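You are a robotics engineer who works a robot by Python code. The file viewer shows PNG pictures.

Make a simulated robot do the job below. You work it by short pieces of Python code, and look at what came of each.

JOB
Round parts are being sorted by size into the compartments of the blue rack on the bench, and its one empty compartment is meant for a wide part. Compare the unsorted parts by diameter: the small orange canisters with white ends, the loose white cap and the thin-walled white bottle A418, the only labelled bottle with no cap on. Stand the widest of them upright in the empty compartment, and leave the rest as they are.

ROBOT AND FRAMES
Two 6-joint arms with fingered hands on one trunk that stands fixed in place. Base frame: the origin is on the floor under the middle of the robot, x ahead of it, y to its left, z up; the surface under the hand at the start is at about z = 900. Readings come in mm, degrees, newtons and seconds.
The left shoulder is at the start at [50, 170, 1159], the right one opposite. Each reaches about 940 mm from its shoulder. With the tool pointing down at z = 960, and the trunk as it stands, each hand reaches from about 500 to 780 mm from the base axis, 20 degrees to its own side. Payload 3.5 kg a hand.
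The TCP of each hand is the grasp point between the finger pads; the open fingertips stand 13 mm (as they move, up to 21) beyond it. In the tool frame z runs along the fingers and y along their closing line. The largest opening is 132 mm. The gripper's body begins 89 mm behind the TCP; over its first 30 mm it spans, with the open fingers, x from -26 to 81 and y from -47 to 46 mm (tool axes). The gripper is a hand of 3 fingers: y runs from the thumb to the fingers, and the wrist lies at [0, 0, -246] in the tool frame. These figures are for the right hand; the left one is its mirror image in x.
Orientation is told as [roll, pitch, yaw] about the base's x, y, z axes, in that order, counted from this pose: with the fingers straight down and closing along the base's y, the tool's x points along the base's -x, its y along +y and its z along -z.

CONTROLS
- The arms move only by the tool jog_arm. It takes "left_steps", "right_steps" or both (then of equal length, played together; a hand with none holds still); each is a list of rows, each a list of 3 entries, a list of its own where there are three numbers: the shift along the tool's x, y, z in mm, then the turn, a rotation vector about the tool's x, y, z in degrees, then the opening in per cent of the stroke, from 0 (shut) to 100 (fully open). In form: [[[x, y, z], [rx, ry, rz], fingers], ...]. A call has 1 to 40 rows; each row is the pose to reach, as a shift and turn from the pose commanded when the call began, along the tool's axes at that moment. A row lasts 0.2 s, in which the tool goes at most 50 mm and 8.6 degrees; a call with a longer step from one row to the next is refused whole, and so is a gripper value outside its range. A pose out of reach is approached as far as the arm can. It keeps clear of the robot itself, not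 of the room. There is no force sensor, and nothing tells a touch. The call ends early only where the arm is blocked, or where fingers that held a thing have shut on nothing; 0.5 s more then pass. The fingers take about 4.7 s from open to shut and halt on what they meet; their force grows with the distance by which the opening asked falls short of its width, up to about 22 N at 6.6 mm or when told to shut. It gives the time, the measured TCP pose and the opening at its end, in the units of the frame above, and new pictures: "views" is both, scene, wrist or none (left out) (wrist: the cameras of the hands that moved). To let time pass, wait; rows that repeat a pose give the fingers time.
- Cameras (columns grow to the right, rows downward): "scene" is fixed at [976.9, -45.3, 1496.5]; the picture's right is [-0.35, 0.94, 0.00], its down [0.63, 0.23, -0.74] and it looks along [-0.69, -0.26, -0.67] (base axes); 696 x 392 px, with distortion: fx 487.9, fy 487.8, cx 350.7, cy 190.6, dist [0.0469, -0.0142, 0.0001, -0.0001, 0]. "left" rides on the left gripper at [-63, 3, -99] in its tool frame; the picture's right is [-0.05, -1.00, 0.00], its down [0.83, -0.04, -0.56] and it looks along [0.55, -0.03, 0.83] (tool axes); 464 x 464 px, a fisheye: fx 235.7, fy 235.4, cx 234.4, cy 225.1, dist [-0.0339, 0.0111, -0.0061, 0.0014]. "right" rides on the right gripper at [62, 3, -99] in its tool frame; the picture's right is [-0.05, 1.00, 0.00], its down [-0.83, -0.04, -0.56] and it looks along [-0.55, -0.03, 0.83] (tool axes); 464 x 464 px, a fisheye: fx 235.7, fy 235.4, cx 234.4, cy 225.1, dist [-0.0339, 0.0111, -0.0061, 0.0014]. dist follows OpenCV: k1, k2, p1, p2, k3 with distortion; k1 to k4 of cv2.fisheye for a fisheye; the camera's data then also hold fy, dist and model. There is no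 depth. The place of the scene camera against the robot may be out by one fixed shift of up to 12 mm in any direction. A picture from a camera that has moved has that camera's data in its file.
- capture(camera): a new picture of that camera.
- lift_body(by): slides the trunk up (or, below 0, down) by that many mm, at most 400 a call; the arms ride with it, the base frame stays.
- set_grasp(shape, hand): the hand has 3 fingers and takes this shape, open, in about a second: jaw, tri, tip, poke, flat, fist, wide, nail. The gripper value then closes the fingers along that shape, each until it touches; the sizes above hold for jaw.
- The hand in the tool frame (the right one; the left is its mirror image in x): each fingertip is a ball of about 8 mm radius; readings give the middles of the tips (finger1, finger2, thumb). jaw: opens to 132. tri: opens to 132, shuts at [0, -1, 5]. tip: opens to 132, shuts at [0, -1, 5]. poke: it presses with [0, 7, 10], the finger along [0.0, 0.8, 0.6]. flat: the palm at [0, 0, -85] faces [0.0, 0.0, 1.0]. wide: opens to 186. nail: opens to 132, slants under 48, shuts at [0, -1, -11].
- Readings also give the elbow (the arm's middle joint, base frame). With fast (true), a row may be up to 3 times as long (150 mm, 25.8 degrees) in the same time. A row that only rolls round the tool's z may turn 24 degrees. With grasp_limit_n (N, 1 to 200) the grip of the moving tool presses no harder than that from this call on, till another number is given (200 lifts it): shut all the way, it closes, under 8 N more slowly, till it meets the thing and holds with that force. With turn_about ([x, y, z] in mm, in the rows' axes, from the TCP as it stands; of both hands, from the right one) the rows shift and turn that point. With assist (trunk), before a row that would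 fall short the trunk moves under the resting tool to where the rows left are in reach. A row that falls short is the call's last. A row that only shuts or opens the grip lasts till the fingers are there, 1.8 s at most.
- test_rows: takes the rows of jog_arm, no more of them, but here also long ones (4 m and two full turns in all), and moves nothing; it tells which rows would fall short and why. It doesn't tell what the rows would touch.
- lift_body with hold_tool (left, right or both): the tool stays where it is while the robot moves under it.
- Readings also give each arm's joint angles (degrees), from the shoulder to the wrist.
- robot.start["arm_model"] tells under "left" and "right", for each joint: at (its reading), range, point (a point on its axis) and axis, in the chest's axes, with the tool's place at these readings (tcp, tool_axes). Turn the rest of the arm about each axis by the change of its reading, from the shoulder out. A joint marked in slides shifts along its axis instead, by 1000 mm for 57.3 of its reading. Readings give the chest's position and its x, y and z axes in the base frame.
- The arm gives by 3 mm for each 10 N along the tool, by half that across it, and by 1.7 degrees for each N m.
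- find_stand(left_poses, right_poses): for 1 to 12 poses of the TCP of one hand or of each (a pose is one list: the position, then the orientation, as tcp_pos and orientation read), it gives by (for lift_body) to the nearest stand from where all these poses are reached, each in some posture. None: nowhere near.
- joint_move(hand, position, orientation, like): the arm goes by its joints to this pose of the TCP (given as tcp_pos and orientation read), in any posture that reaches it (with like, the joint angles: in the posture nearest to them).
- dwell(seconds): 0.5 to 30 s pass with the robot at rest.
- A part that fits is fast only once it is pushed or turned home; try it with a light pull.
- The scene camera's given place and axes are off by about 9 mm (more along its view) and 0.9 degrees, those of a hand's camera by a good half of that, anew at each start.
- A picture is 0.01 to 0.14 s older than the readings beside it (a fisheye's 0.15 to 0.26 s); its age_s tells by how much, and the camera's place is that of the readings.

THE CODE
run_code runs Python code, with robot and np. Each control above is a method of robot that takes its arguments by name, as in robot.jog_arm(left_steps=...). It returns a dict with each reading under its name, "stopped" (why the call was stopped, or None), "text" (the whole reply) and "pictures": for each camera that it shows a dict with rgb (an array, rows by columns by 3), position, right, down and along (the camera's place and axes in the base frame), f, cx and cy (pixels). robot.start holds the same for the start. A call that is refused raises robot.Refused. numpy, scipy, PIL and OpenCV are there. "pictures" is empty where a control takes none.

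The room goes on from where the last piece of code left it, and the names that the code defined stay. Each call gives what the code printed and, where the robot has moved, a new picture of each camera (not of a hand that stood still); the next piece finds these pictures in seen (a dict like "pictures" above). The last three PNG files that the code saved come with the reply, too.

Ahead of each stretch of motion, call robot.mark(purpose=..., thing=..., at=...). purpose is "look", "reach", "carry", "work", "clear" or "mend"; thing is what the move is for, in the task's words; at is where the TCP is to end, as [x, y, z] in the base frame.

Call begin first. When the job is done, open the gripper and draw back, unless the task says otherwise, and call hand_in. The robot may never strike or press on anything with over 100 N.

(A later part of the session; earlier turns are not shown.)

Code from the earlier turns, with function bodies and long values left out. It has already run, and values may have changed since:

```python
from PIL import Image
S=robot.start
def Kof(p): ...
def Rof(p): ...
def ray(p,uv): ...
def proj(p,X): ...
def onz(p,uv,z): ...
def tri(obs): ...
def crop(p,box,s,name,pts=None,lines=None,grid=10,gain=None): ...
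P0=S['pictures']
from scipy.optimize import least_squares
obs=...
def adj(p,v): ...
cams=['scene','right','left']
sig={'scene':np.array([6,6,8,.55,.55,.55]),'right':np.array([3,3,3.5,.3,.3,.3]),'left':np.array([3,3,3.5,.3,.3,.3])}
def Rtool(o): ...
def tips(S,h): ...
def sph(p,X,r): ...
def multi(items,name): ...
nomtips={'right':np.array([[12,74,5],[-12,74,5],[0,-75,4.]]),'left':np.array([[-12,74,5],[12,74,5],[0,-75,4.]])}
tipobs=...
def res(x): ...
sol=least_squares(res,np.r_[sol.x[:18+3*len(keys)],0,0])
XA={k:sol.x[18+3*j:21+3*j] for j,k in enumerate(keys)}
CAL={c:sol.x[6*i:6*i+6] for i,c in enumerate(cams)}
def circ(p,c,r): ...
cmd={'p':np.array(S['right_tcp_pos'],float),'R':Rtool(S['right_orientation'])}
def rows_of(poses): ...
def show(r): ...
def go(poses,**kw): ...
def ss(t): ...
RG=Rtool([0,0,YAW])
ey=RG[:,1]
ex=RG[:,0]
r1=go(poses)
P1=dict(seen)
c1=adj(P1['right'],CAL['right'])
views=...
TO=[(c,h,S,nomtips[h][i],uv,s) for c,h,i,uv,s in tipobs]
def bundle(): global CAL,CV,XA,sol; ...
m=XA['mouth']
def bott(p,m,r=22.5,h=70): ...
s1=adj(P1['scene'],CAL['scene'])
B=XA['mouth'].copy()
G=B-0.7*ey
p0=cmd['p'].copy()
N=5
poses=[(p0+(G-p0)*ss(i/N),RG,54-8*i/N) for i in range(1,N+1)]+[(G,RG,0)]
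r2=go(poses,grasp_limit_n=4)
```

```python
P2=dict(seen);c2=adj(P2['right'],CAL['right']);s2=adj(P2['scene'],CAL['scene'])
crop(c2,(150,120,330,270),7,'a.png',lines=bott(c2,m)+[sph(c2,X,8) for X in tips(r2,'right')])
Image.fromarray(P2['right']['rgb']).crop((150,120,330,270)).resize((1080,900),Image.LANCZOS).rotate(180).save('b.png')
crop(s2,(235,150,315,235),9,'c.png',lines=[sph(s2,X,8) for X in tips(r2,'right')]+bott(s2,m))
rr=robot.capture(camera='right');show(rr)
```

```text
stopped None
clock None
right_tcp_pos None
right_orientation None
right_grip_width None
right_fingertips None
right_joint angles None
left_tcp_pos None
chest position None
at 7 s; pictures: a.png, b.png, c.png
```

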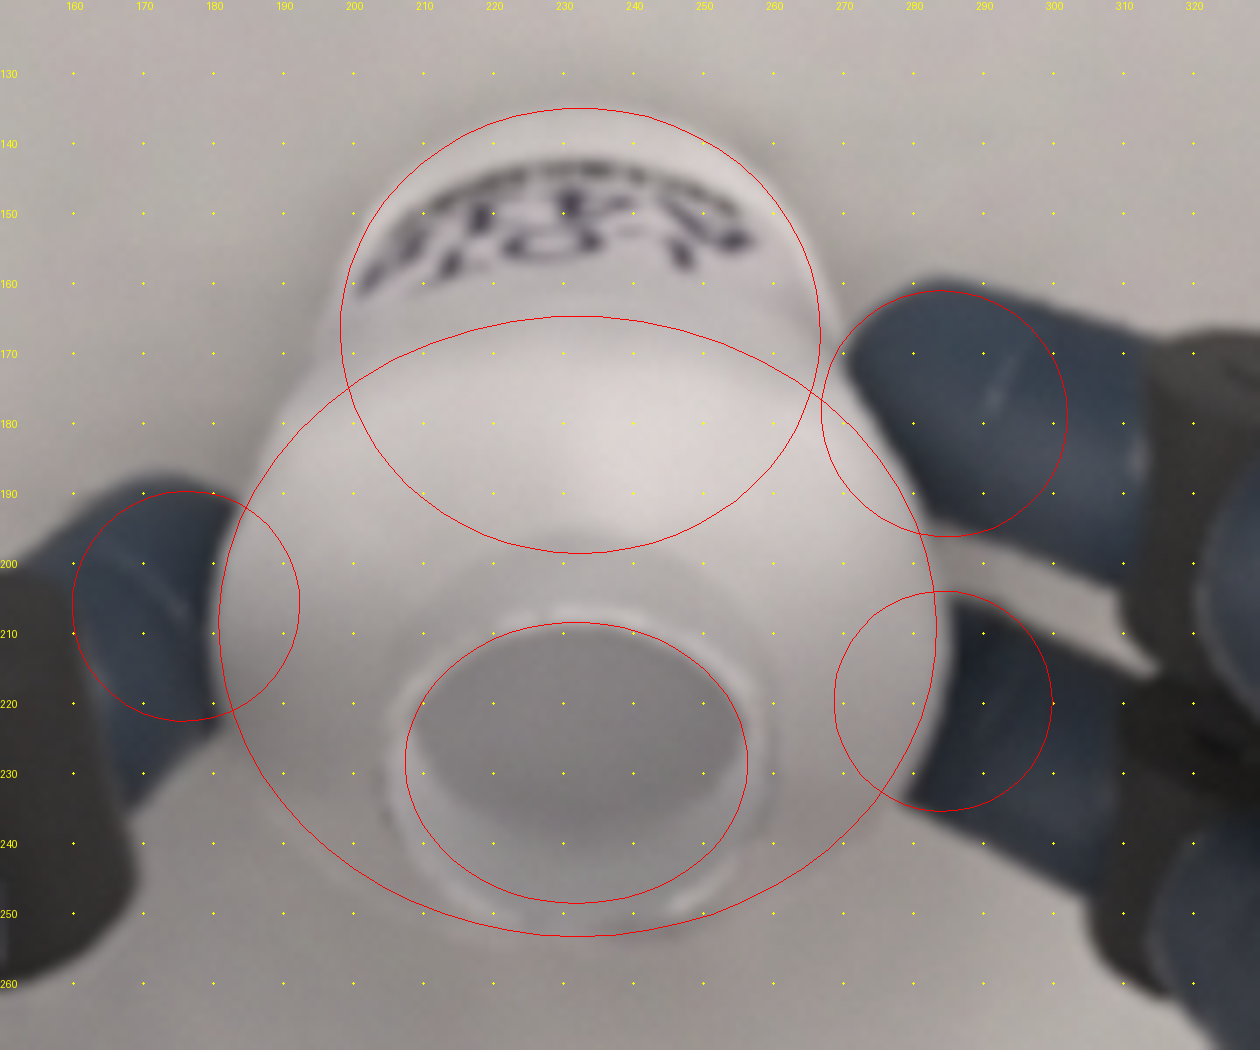

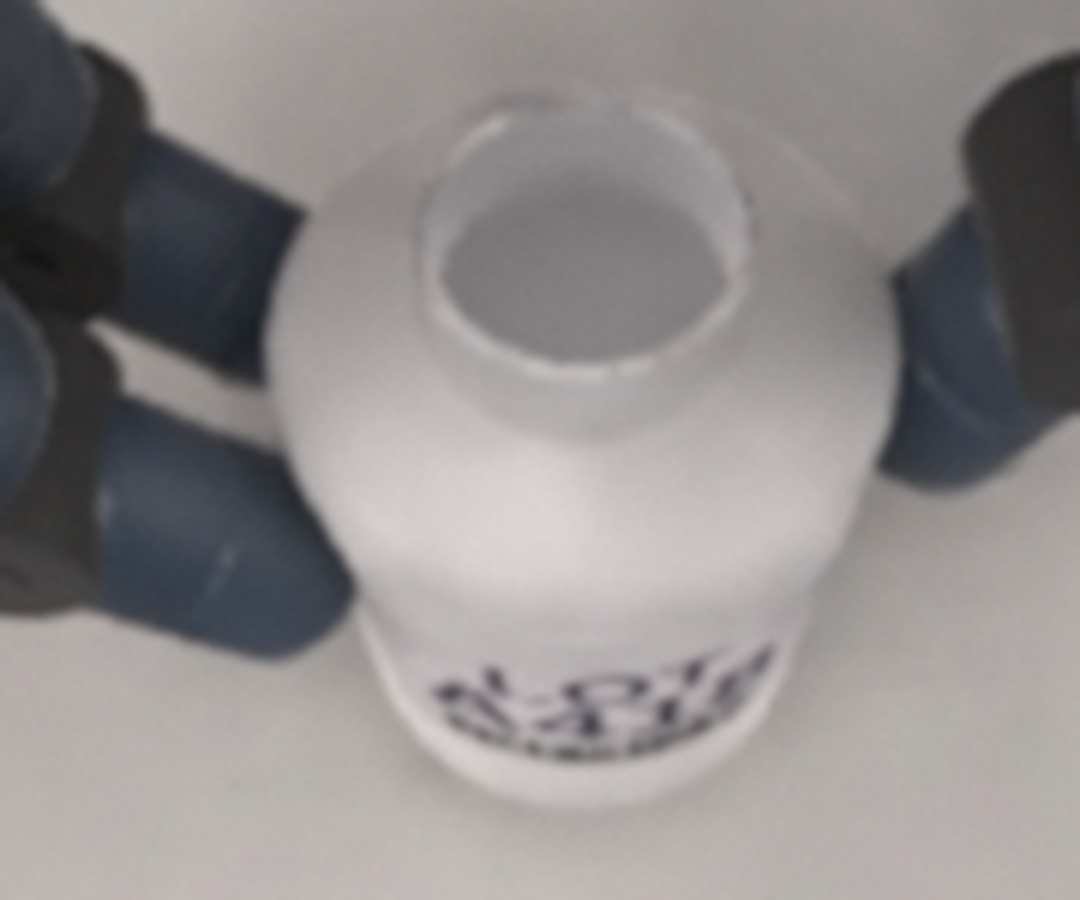

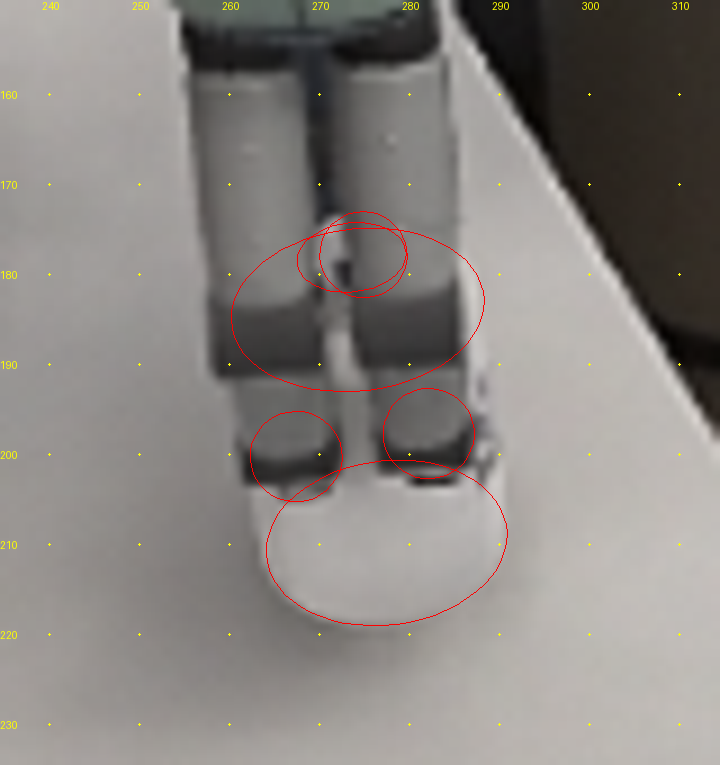

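```python
sc=CV['scene'];zt=np.mean([XA[k][2] for k in('cA','cB','cC','x1','m1','m2')])
inuv=[(231.5,304.8),(270.7,301.3),(270.3,335.5),(228.3,339.5)]
inner=np.array([onz(sc,uv,zt) for uv in inuv]);CC=inner.mean(0);print(CC)
off=B-np.array(r2['right_tcp_pos']);off[2]=0
T=CC-off;T[2]=959
robot.mark(purpose='carry',thing='white bottle A418',at=T.round(1).tolist())
p0=cmd['p'].copy();p3=np.array([T[0],T[1],1000.])
ctrl=np.array([p0,p0+[0,0,50],p0+[5,2,85],p3+[-5,-2,35],p3+[0,0,18],p3])
from scipy.special import comb
tt=np.linspace(0,1,400);n=len(ctrl)-1
cur=sum(comb(n,i)*((1-tt)**(n-i)*tt**i)[:,None]*ctrl[i] for i in range(n+1))
L=np.r_[0,np.cumsum(np.linalg.norm(np.diff(cur,axis=0),axis=1))]
N=17;poses=[(np.array([np.interp(ss(i/N)*L[-1],L,cur[:,k]) for k in range(3)]),RG,0) for i in range(1,N+1)]
print(np.array([p[0] for p in poses]).round(0))
r3=go(poses,grasp_limit_n=4)
```

```text
[ 657.26069739 -274.22035397  935.18309527]
[[ 431. -351.  955.]
 [ 431. -351.  963.]
 [ 433. -350.  976.]
 [ 440. -348.  990.]
 [ 455. -343. 1003.]
 [ 474. -336. 1012.]
 [ 496. -329. 1018.]
 [ 519. -321. 1022.]
 [ 543. -313. 1024.]
 [ 566. -305. 1025.]
 [ 589. -298. 1025.]
 [ 610. -291. 1023.]
 [ 628. -284. 1021.]
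 [ 643. -279. 1016.]
 [ 653. -276. 1010.]
 [ 657. -275. 1003.]
 [ 657. -275. 1000.]]
stopped None
clock 10.6
right_tcp_pos [658.2, -274.1, 1001.5]
right_orientation [0.2, -0.1, -64.1]
right_grip_width 33.5
right_fingertips [[11.9, 25.1, 5.3], [-11.4, 26.5, 6.4], [0.1, -26.9, 5.3]]
right_joint angles [9.7, 98.3, 0.0, 11.6, 0.1, -98.1, -35.6]
left_tcp_pos [553.0, -75.7, 1115.4]
chest position [-0.5, 0.4, 1158.2]
at 11 s; pictures: scene, right
```

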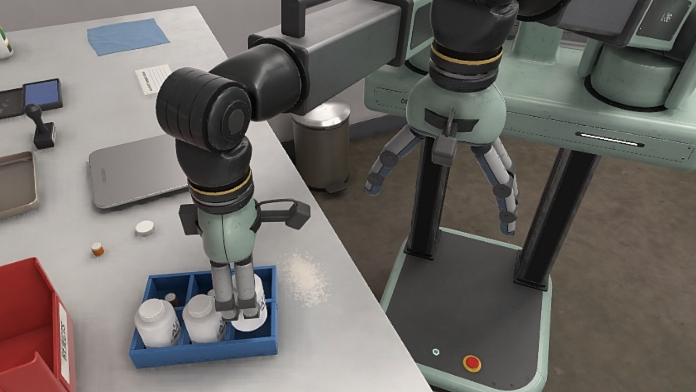

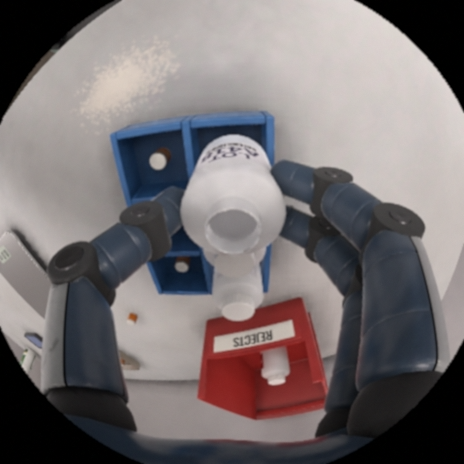

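```python
P3=dict(seen);c3=adj(P3['right'],CAL['right']);s3=adj(P3['scene'],CAL['scene'])
print(P3['right']['position'],r3['pictures']['right']['position'],P2['right']['position'])
m3=m+(P3['right']['position']-P2['right']['position']);print(m3)
def poly(p,Q):
    return proj(p,np.concatenate([np.linspace(Q[i],Q[(i+1)%len(Q)],10) for i in range(len(Q))]))
def ov(p): return bott(p,m3)+[poly(p,inner),circ(p,[m3[0],m3[1],zt],22.5)]
crop(c3,(140,100,310,300),6,'a.png',lines=ov(c3),pts=proj(c3,[XA[k] for k in('can1','can2','cC','m2')]))
crop(s3,(205,265,290,360),10,'b.png',lines=ov(s3))
multi([(P2['right'],(170,120,300,270),5),(P3['right'],(170,120,300,270),5)],'c.png')
```

```text
[ 634.  -215.1 1101.3] [ 634.  -215.1 1101.3] [ 406.3 -291.9 1055. ]
[ 659.0041285  -273.9270651  1017.73582414]
at 11 s; pictures: a.png, b.png, c.png
```

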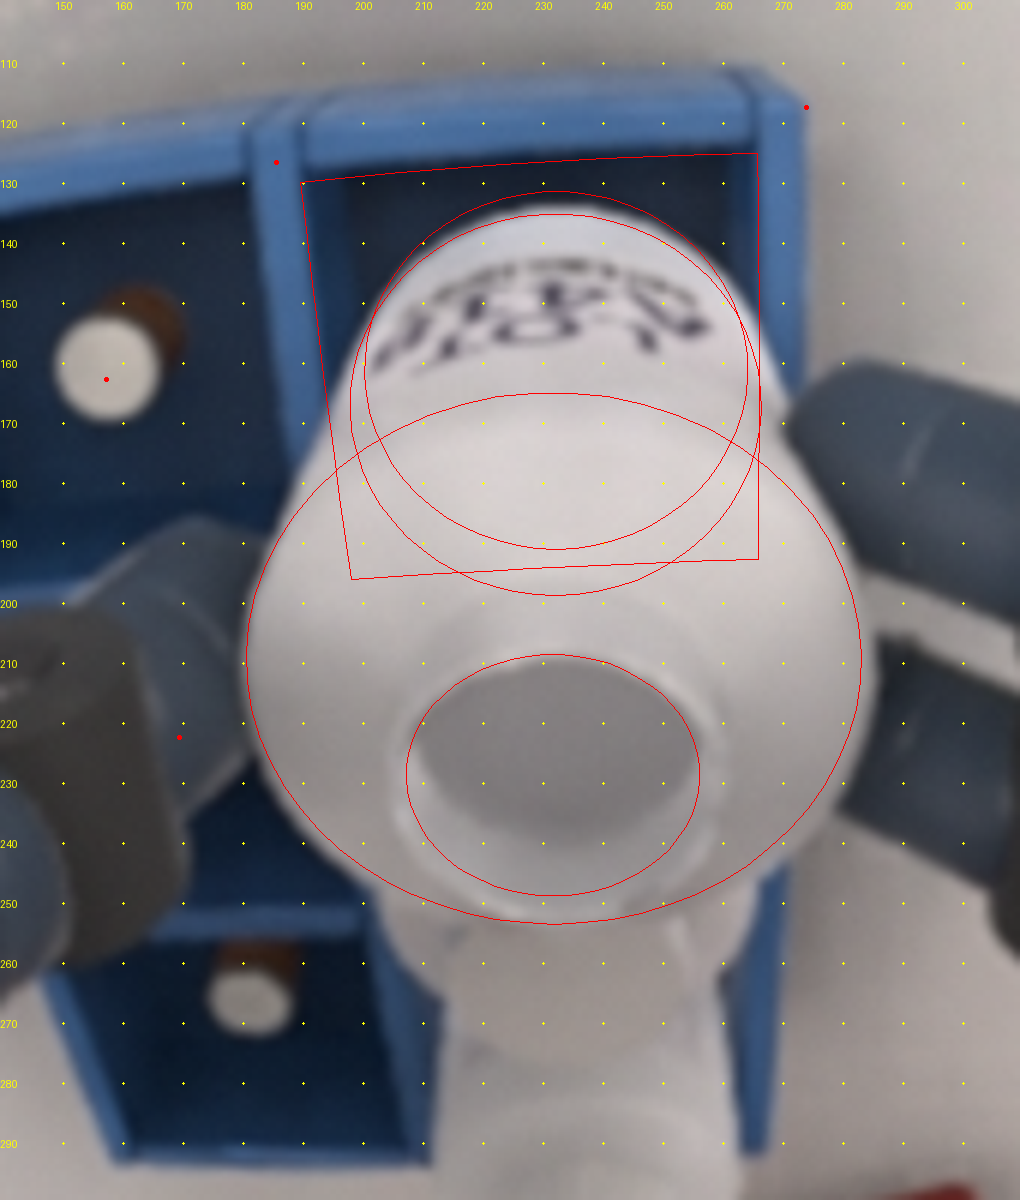

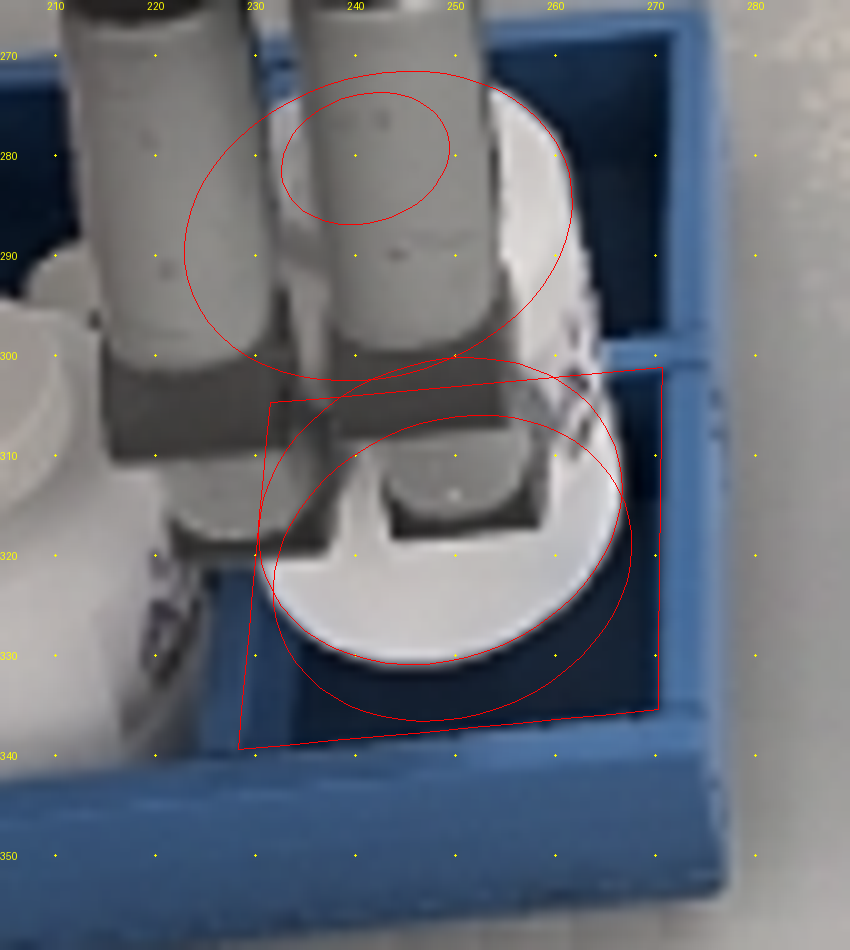

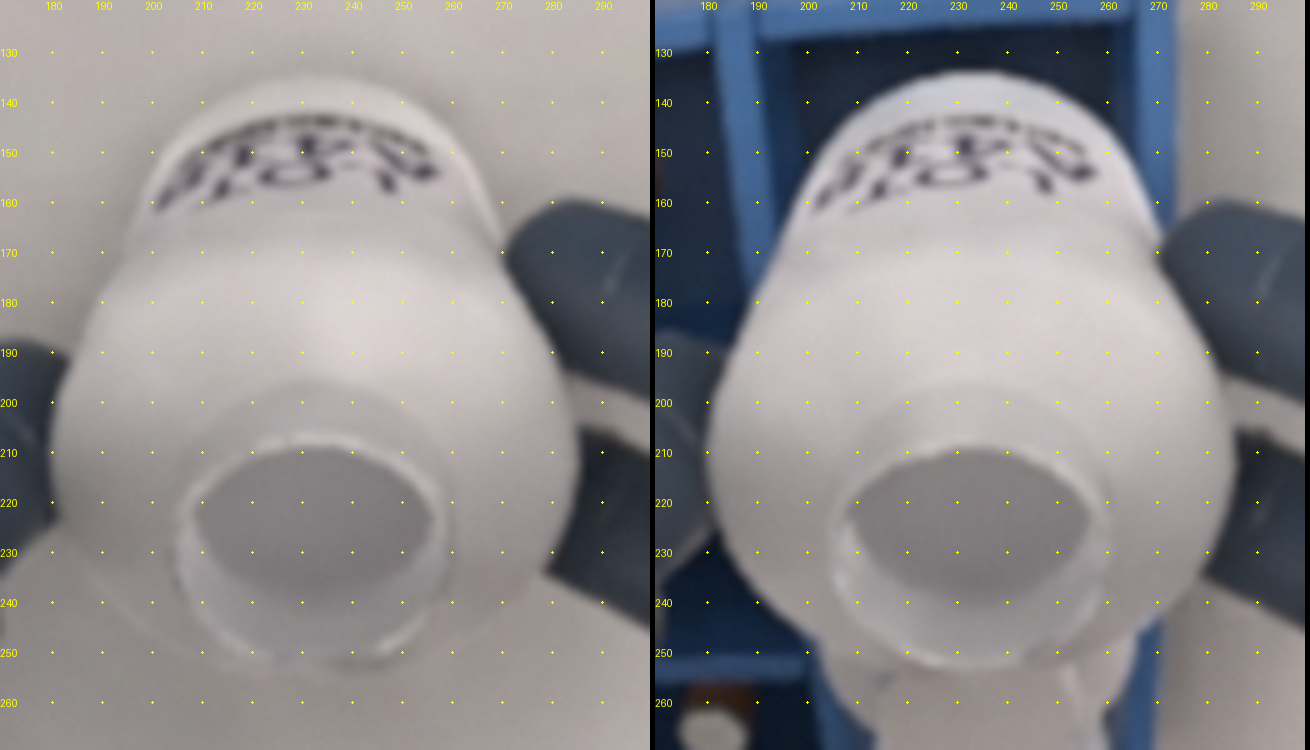

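```python
p0=cmd['p'].copy();d=-2.0*ey+0.9*ex;T=p0+d;T[2]=957.5
robot.mark(purpose='carry',thing='white bottle A418',at=T.round(1).tolist())
poses=[]
for f,z in[(0.6,998.5),(1,995),(1,989),(1,981),(1,972),(1,964.5),(1,959.5),(1,957.5)]:
    p=p0+f*d;p[2]=z;poses.append((p,RG,0))
r4=go(poses,grasp_limit_n=4)
P4=r4['pictures'];c4=adj(P4['right'],CAL['right']);s4=adj(P4['scene'],CAL['scene'])
m4=m+(P4['right']['position']-P2['right']['position']);print(m4)
multi([(P3['right'],(160,115,310,270),4),(P4['right'],(160,115,310,270),4)],'a.png')
crop(s4,(205,265,290,360),9,'b.png',lines=bott(s4,m4)+[poly(s4,inner)])
```

```text
stopped None
clock 12.5
right_tcp_pos [656.2, -273.2, 959.6]
right_orientation [0.2, -0.1, -64.1]
right_grip_width 33.5
right_fingertips [[11.6, 24.5, 5.3], [-11.4, 26.5, 6.4], [0.1, -26.9, 5.3]]
right_joint angles [9.6, 94.5, 0.0, 11.2, 0.1, -94.3, -35.5]
left_tcp_pos [553.0, -75.7, 1115.4]
chest position [-0.5, 0.4, 1158.2]
[ 657.2041285  -273.3270651   975.43582414]
at 13 s; pictures: scene, right, a.png, b.png
```

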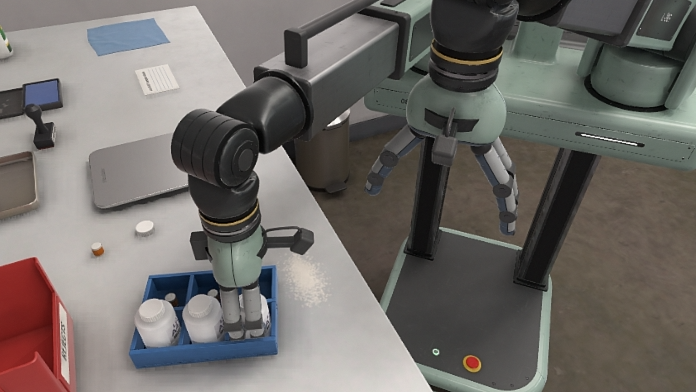

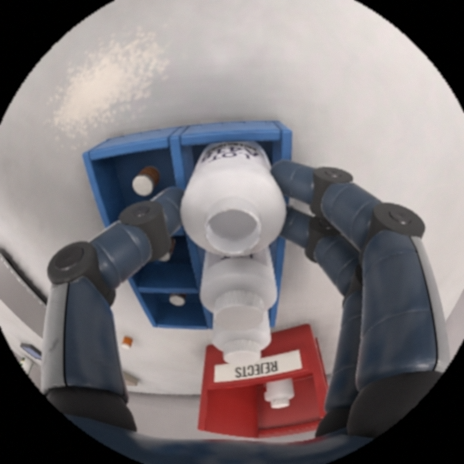

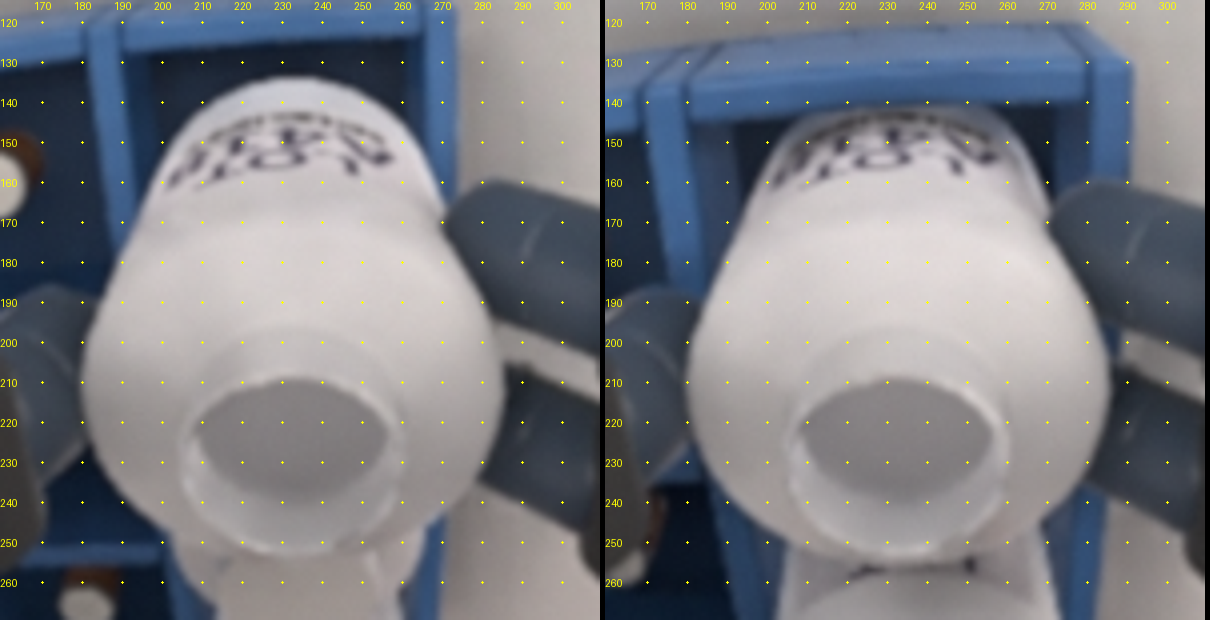

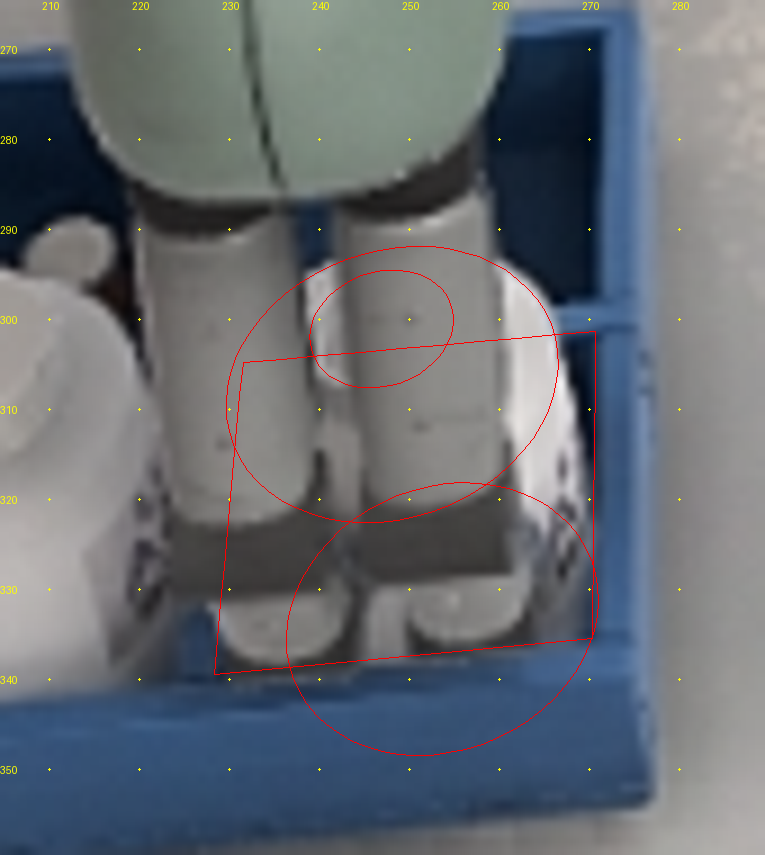

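```python
p0=cmd['p'].copy();E=p0+[-25,-25,125]
robot.mark(purpose='clear',thing='white bottle A418',at=E.round(1).tolist())
poses=[(p0,RG,48)];N=9
for i in range(1,N+1):
    s=ss(i/N);p=p0+(E-p0)*np.array([s**4,s**4,s]);poses.append((p,RG,48+32*i/N))
r5=go(poses)
```

```text
stopped None
clock 15.8
right_tcp_pos [630.7, -298.4, 1084.8]
right_orientation [0.3, -0.1, -64.1]
right_grip_width 104.2
right_fingertips [[11.9, 60.6, 5.0], [-11.7, 61.1, 5.0], [0.4, -61.3, 4.8]]
right_joint angles [12.5, 106.2, 0.0, 11.3, 0.1, -105.9, -38.4]
left_tcp_pos [552.9, -75.7, 1115.5]
chest position [-0.6, 0.4, 1158.2]
at 16 s; pictures: scene, right
```

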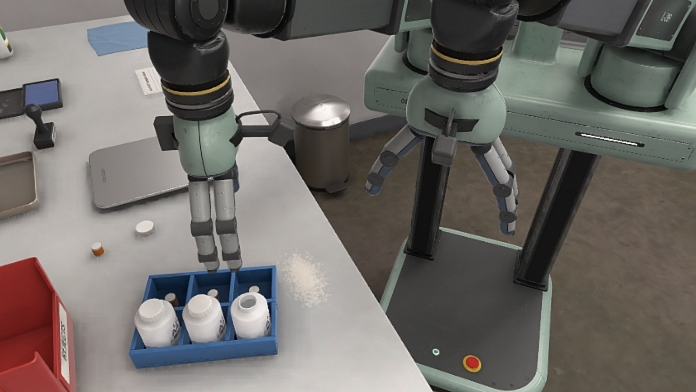

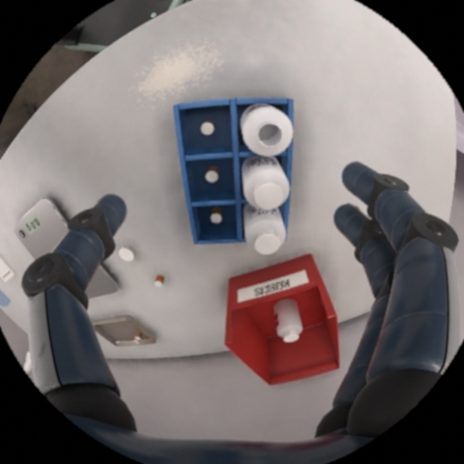

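```python
P5=dict(seen);c5=adj(P5['right'],CAL['right']);s5=adj(P5['scene'],CAL['scene']);l5=adj(robot.capture(camera='left')['pictures']['left'],CAL['left'])
multi([(P0['scene'],(80,210,290,380),3,{'grid':0}),(P5['scene'],(80,210,290,380),3,{'grid':0})],'a.png')
multi([(s5,(215,275,290,360),6,{'lines':bott(s5,m4)}),(c5,(225,88,305,173),6,{'lines':bott(c5,m4)}),(l5,(350,55,440,130),6,{'grid':0})],'b.png')
```

```text
at 16 s; pictures: a.png, b.png
```

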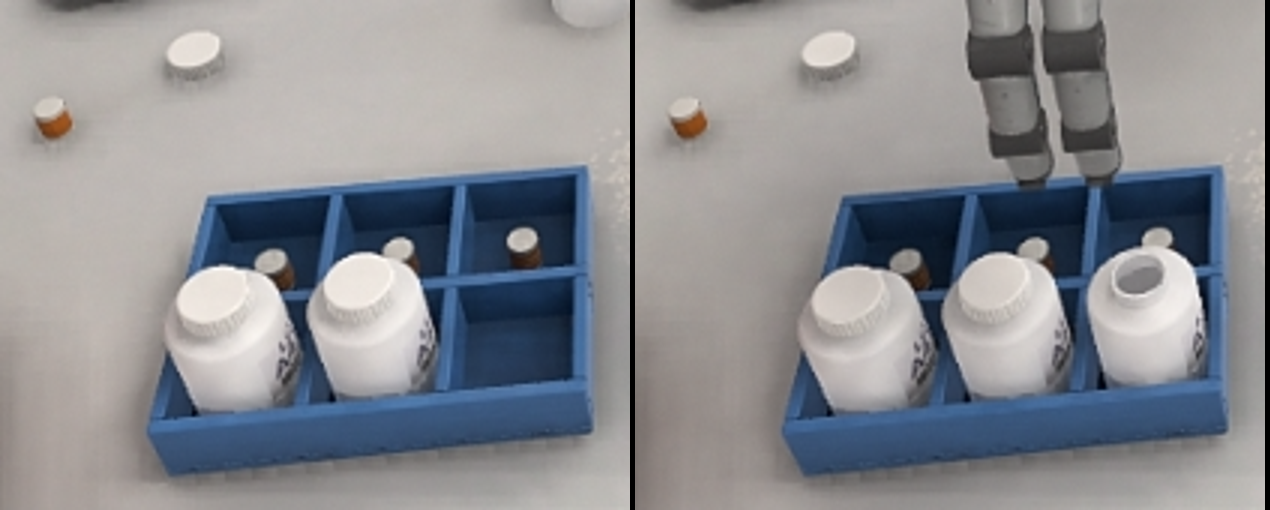

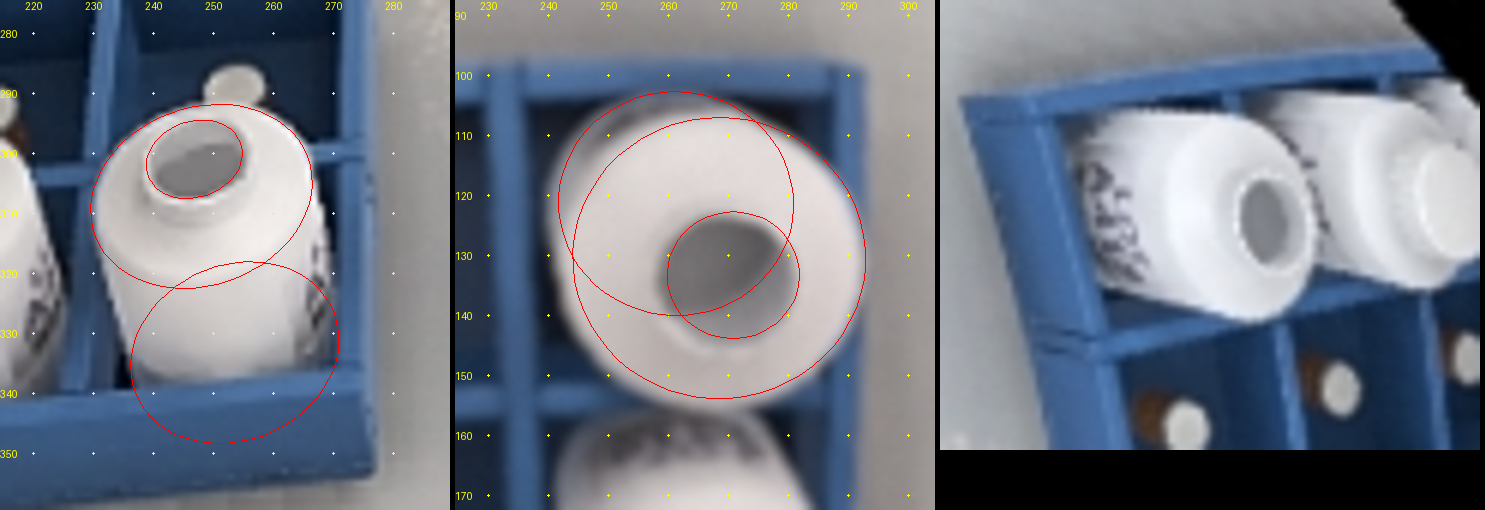

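Request:
hand_in()

```text
Handed in.
```

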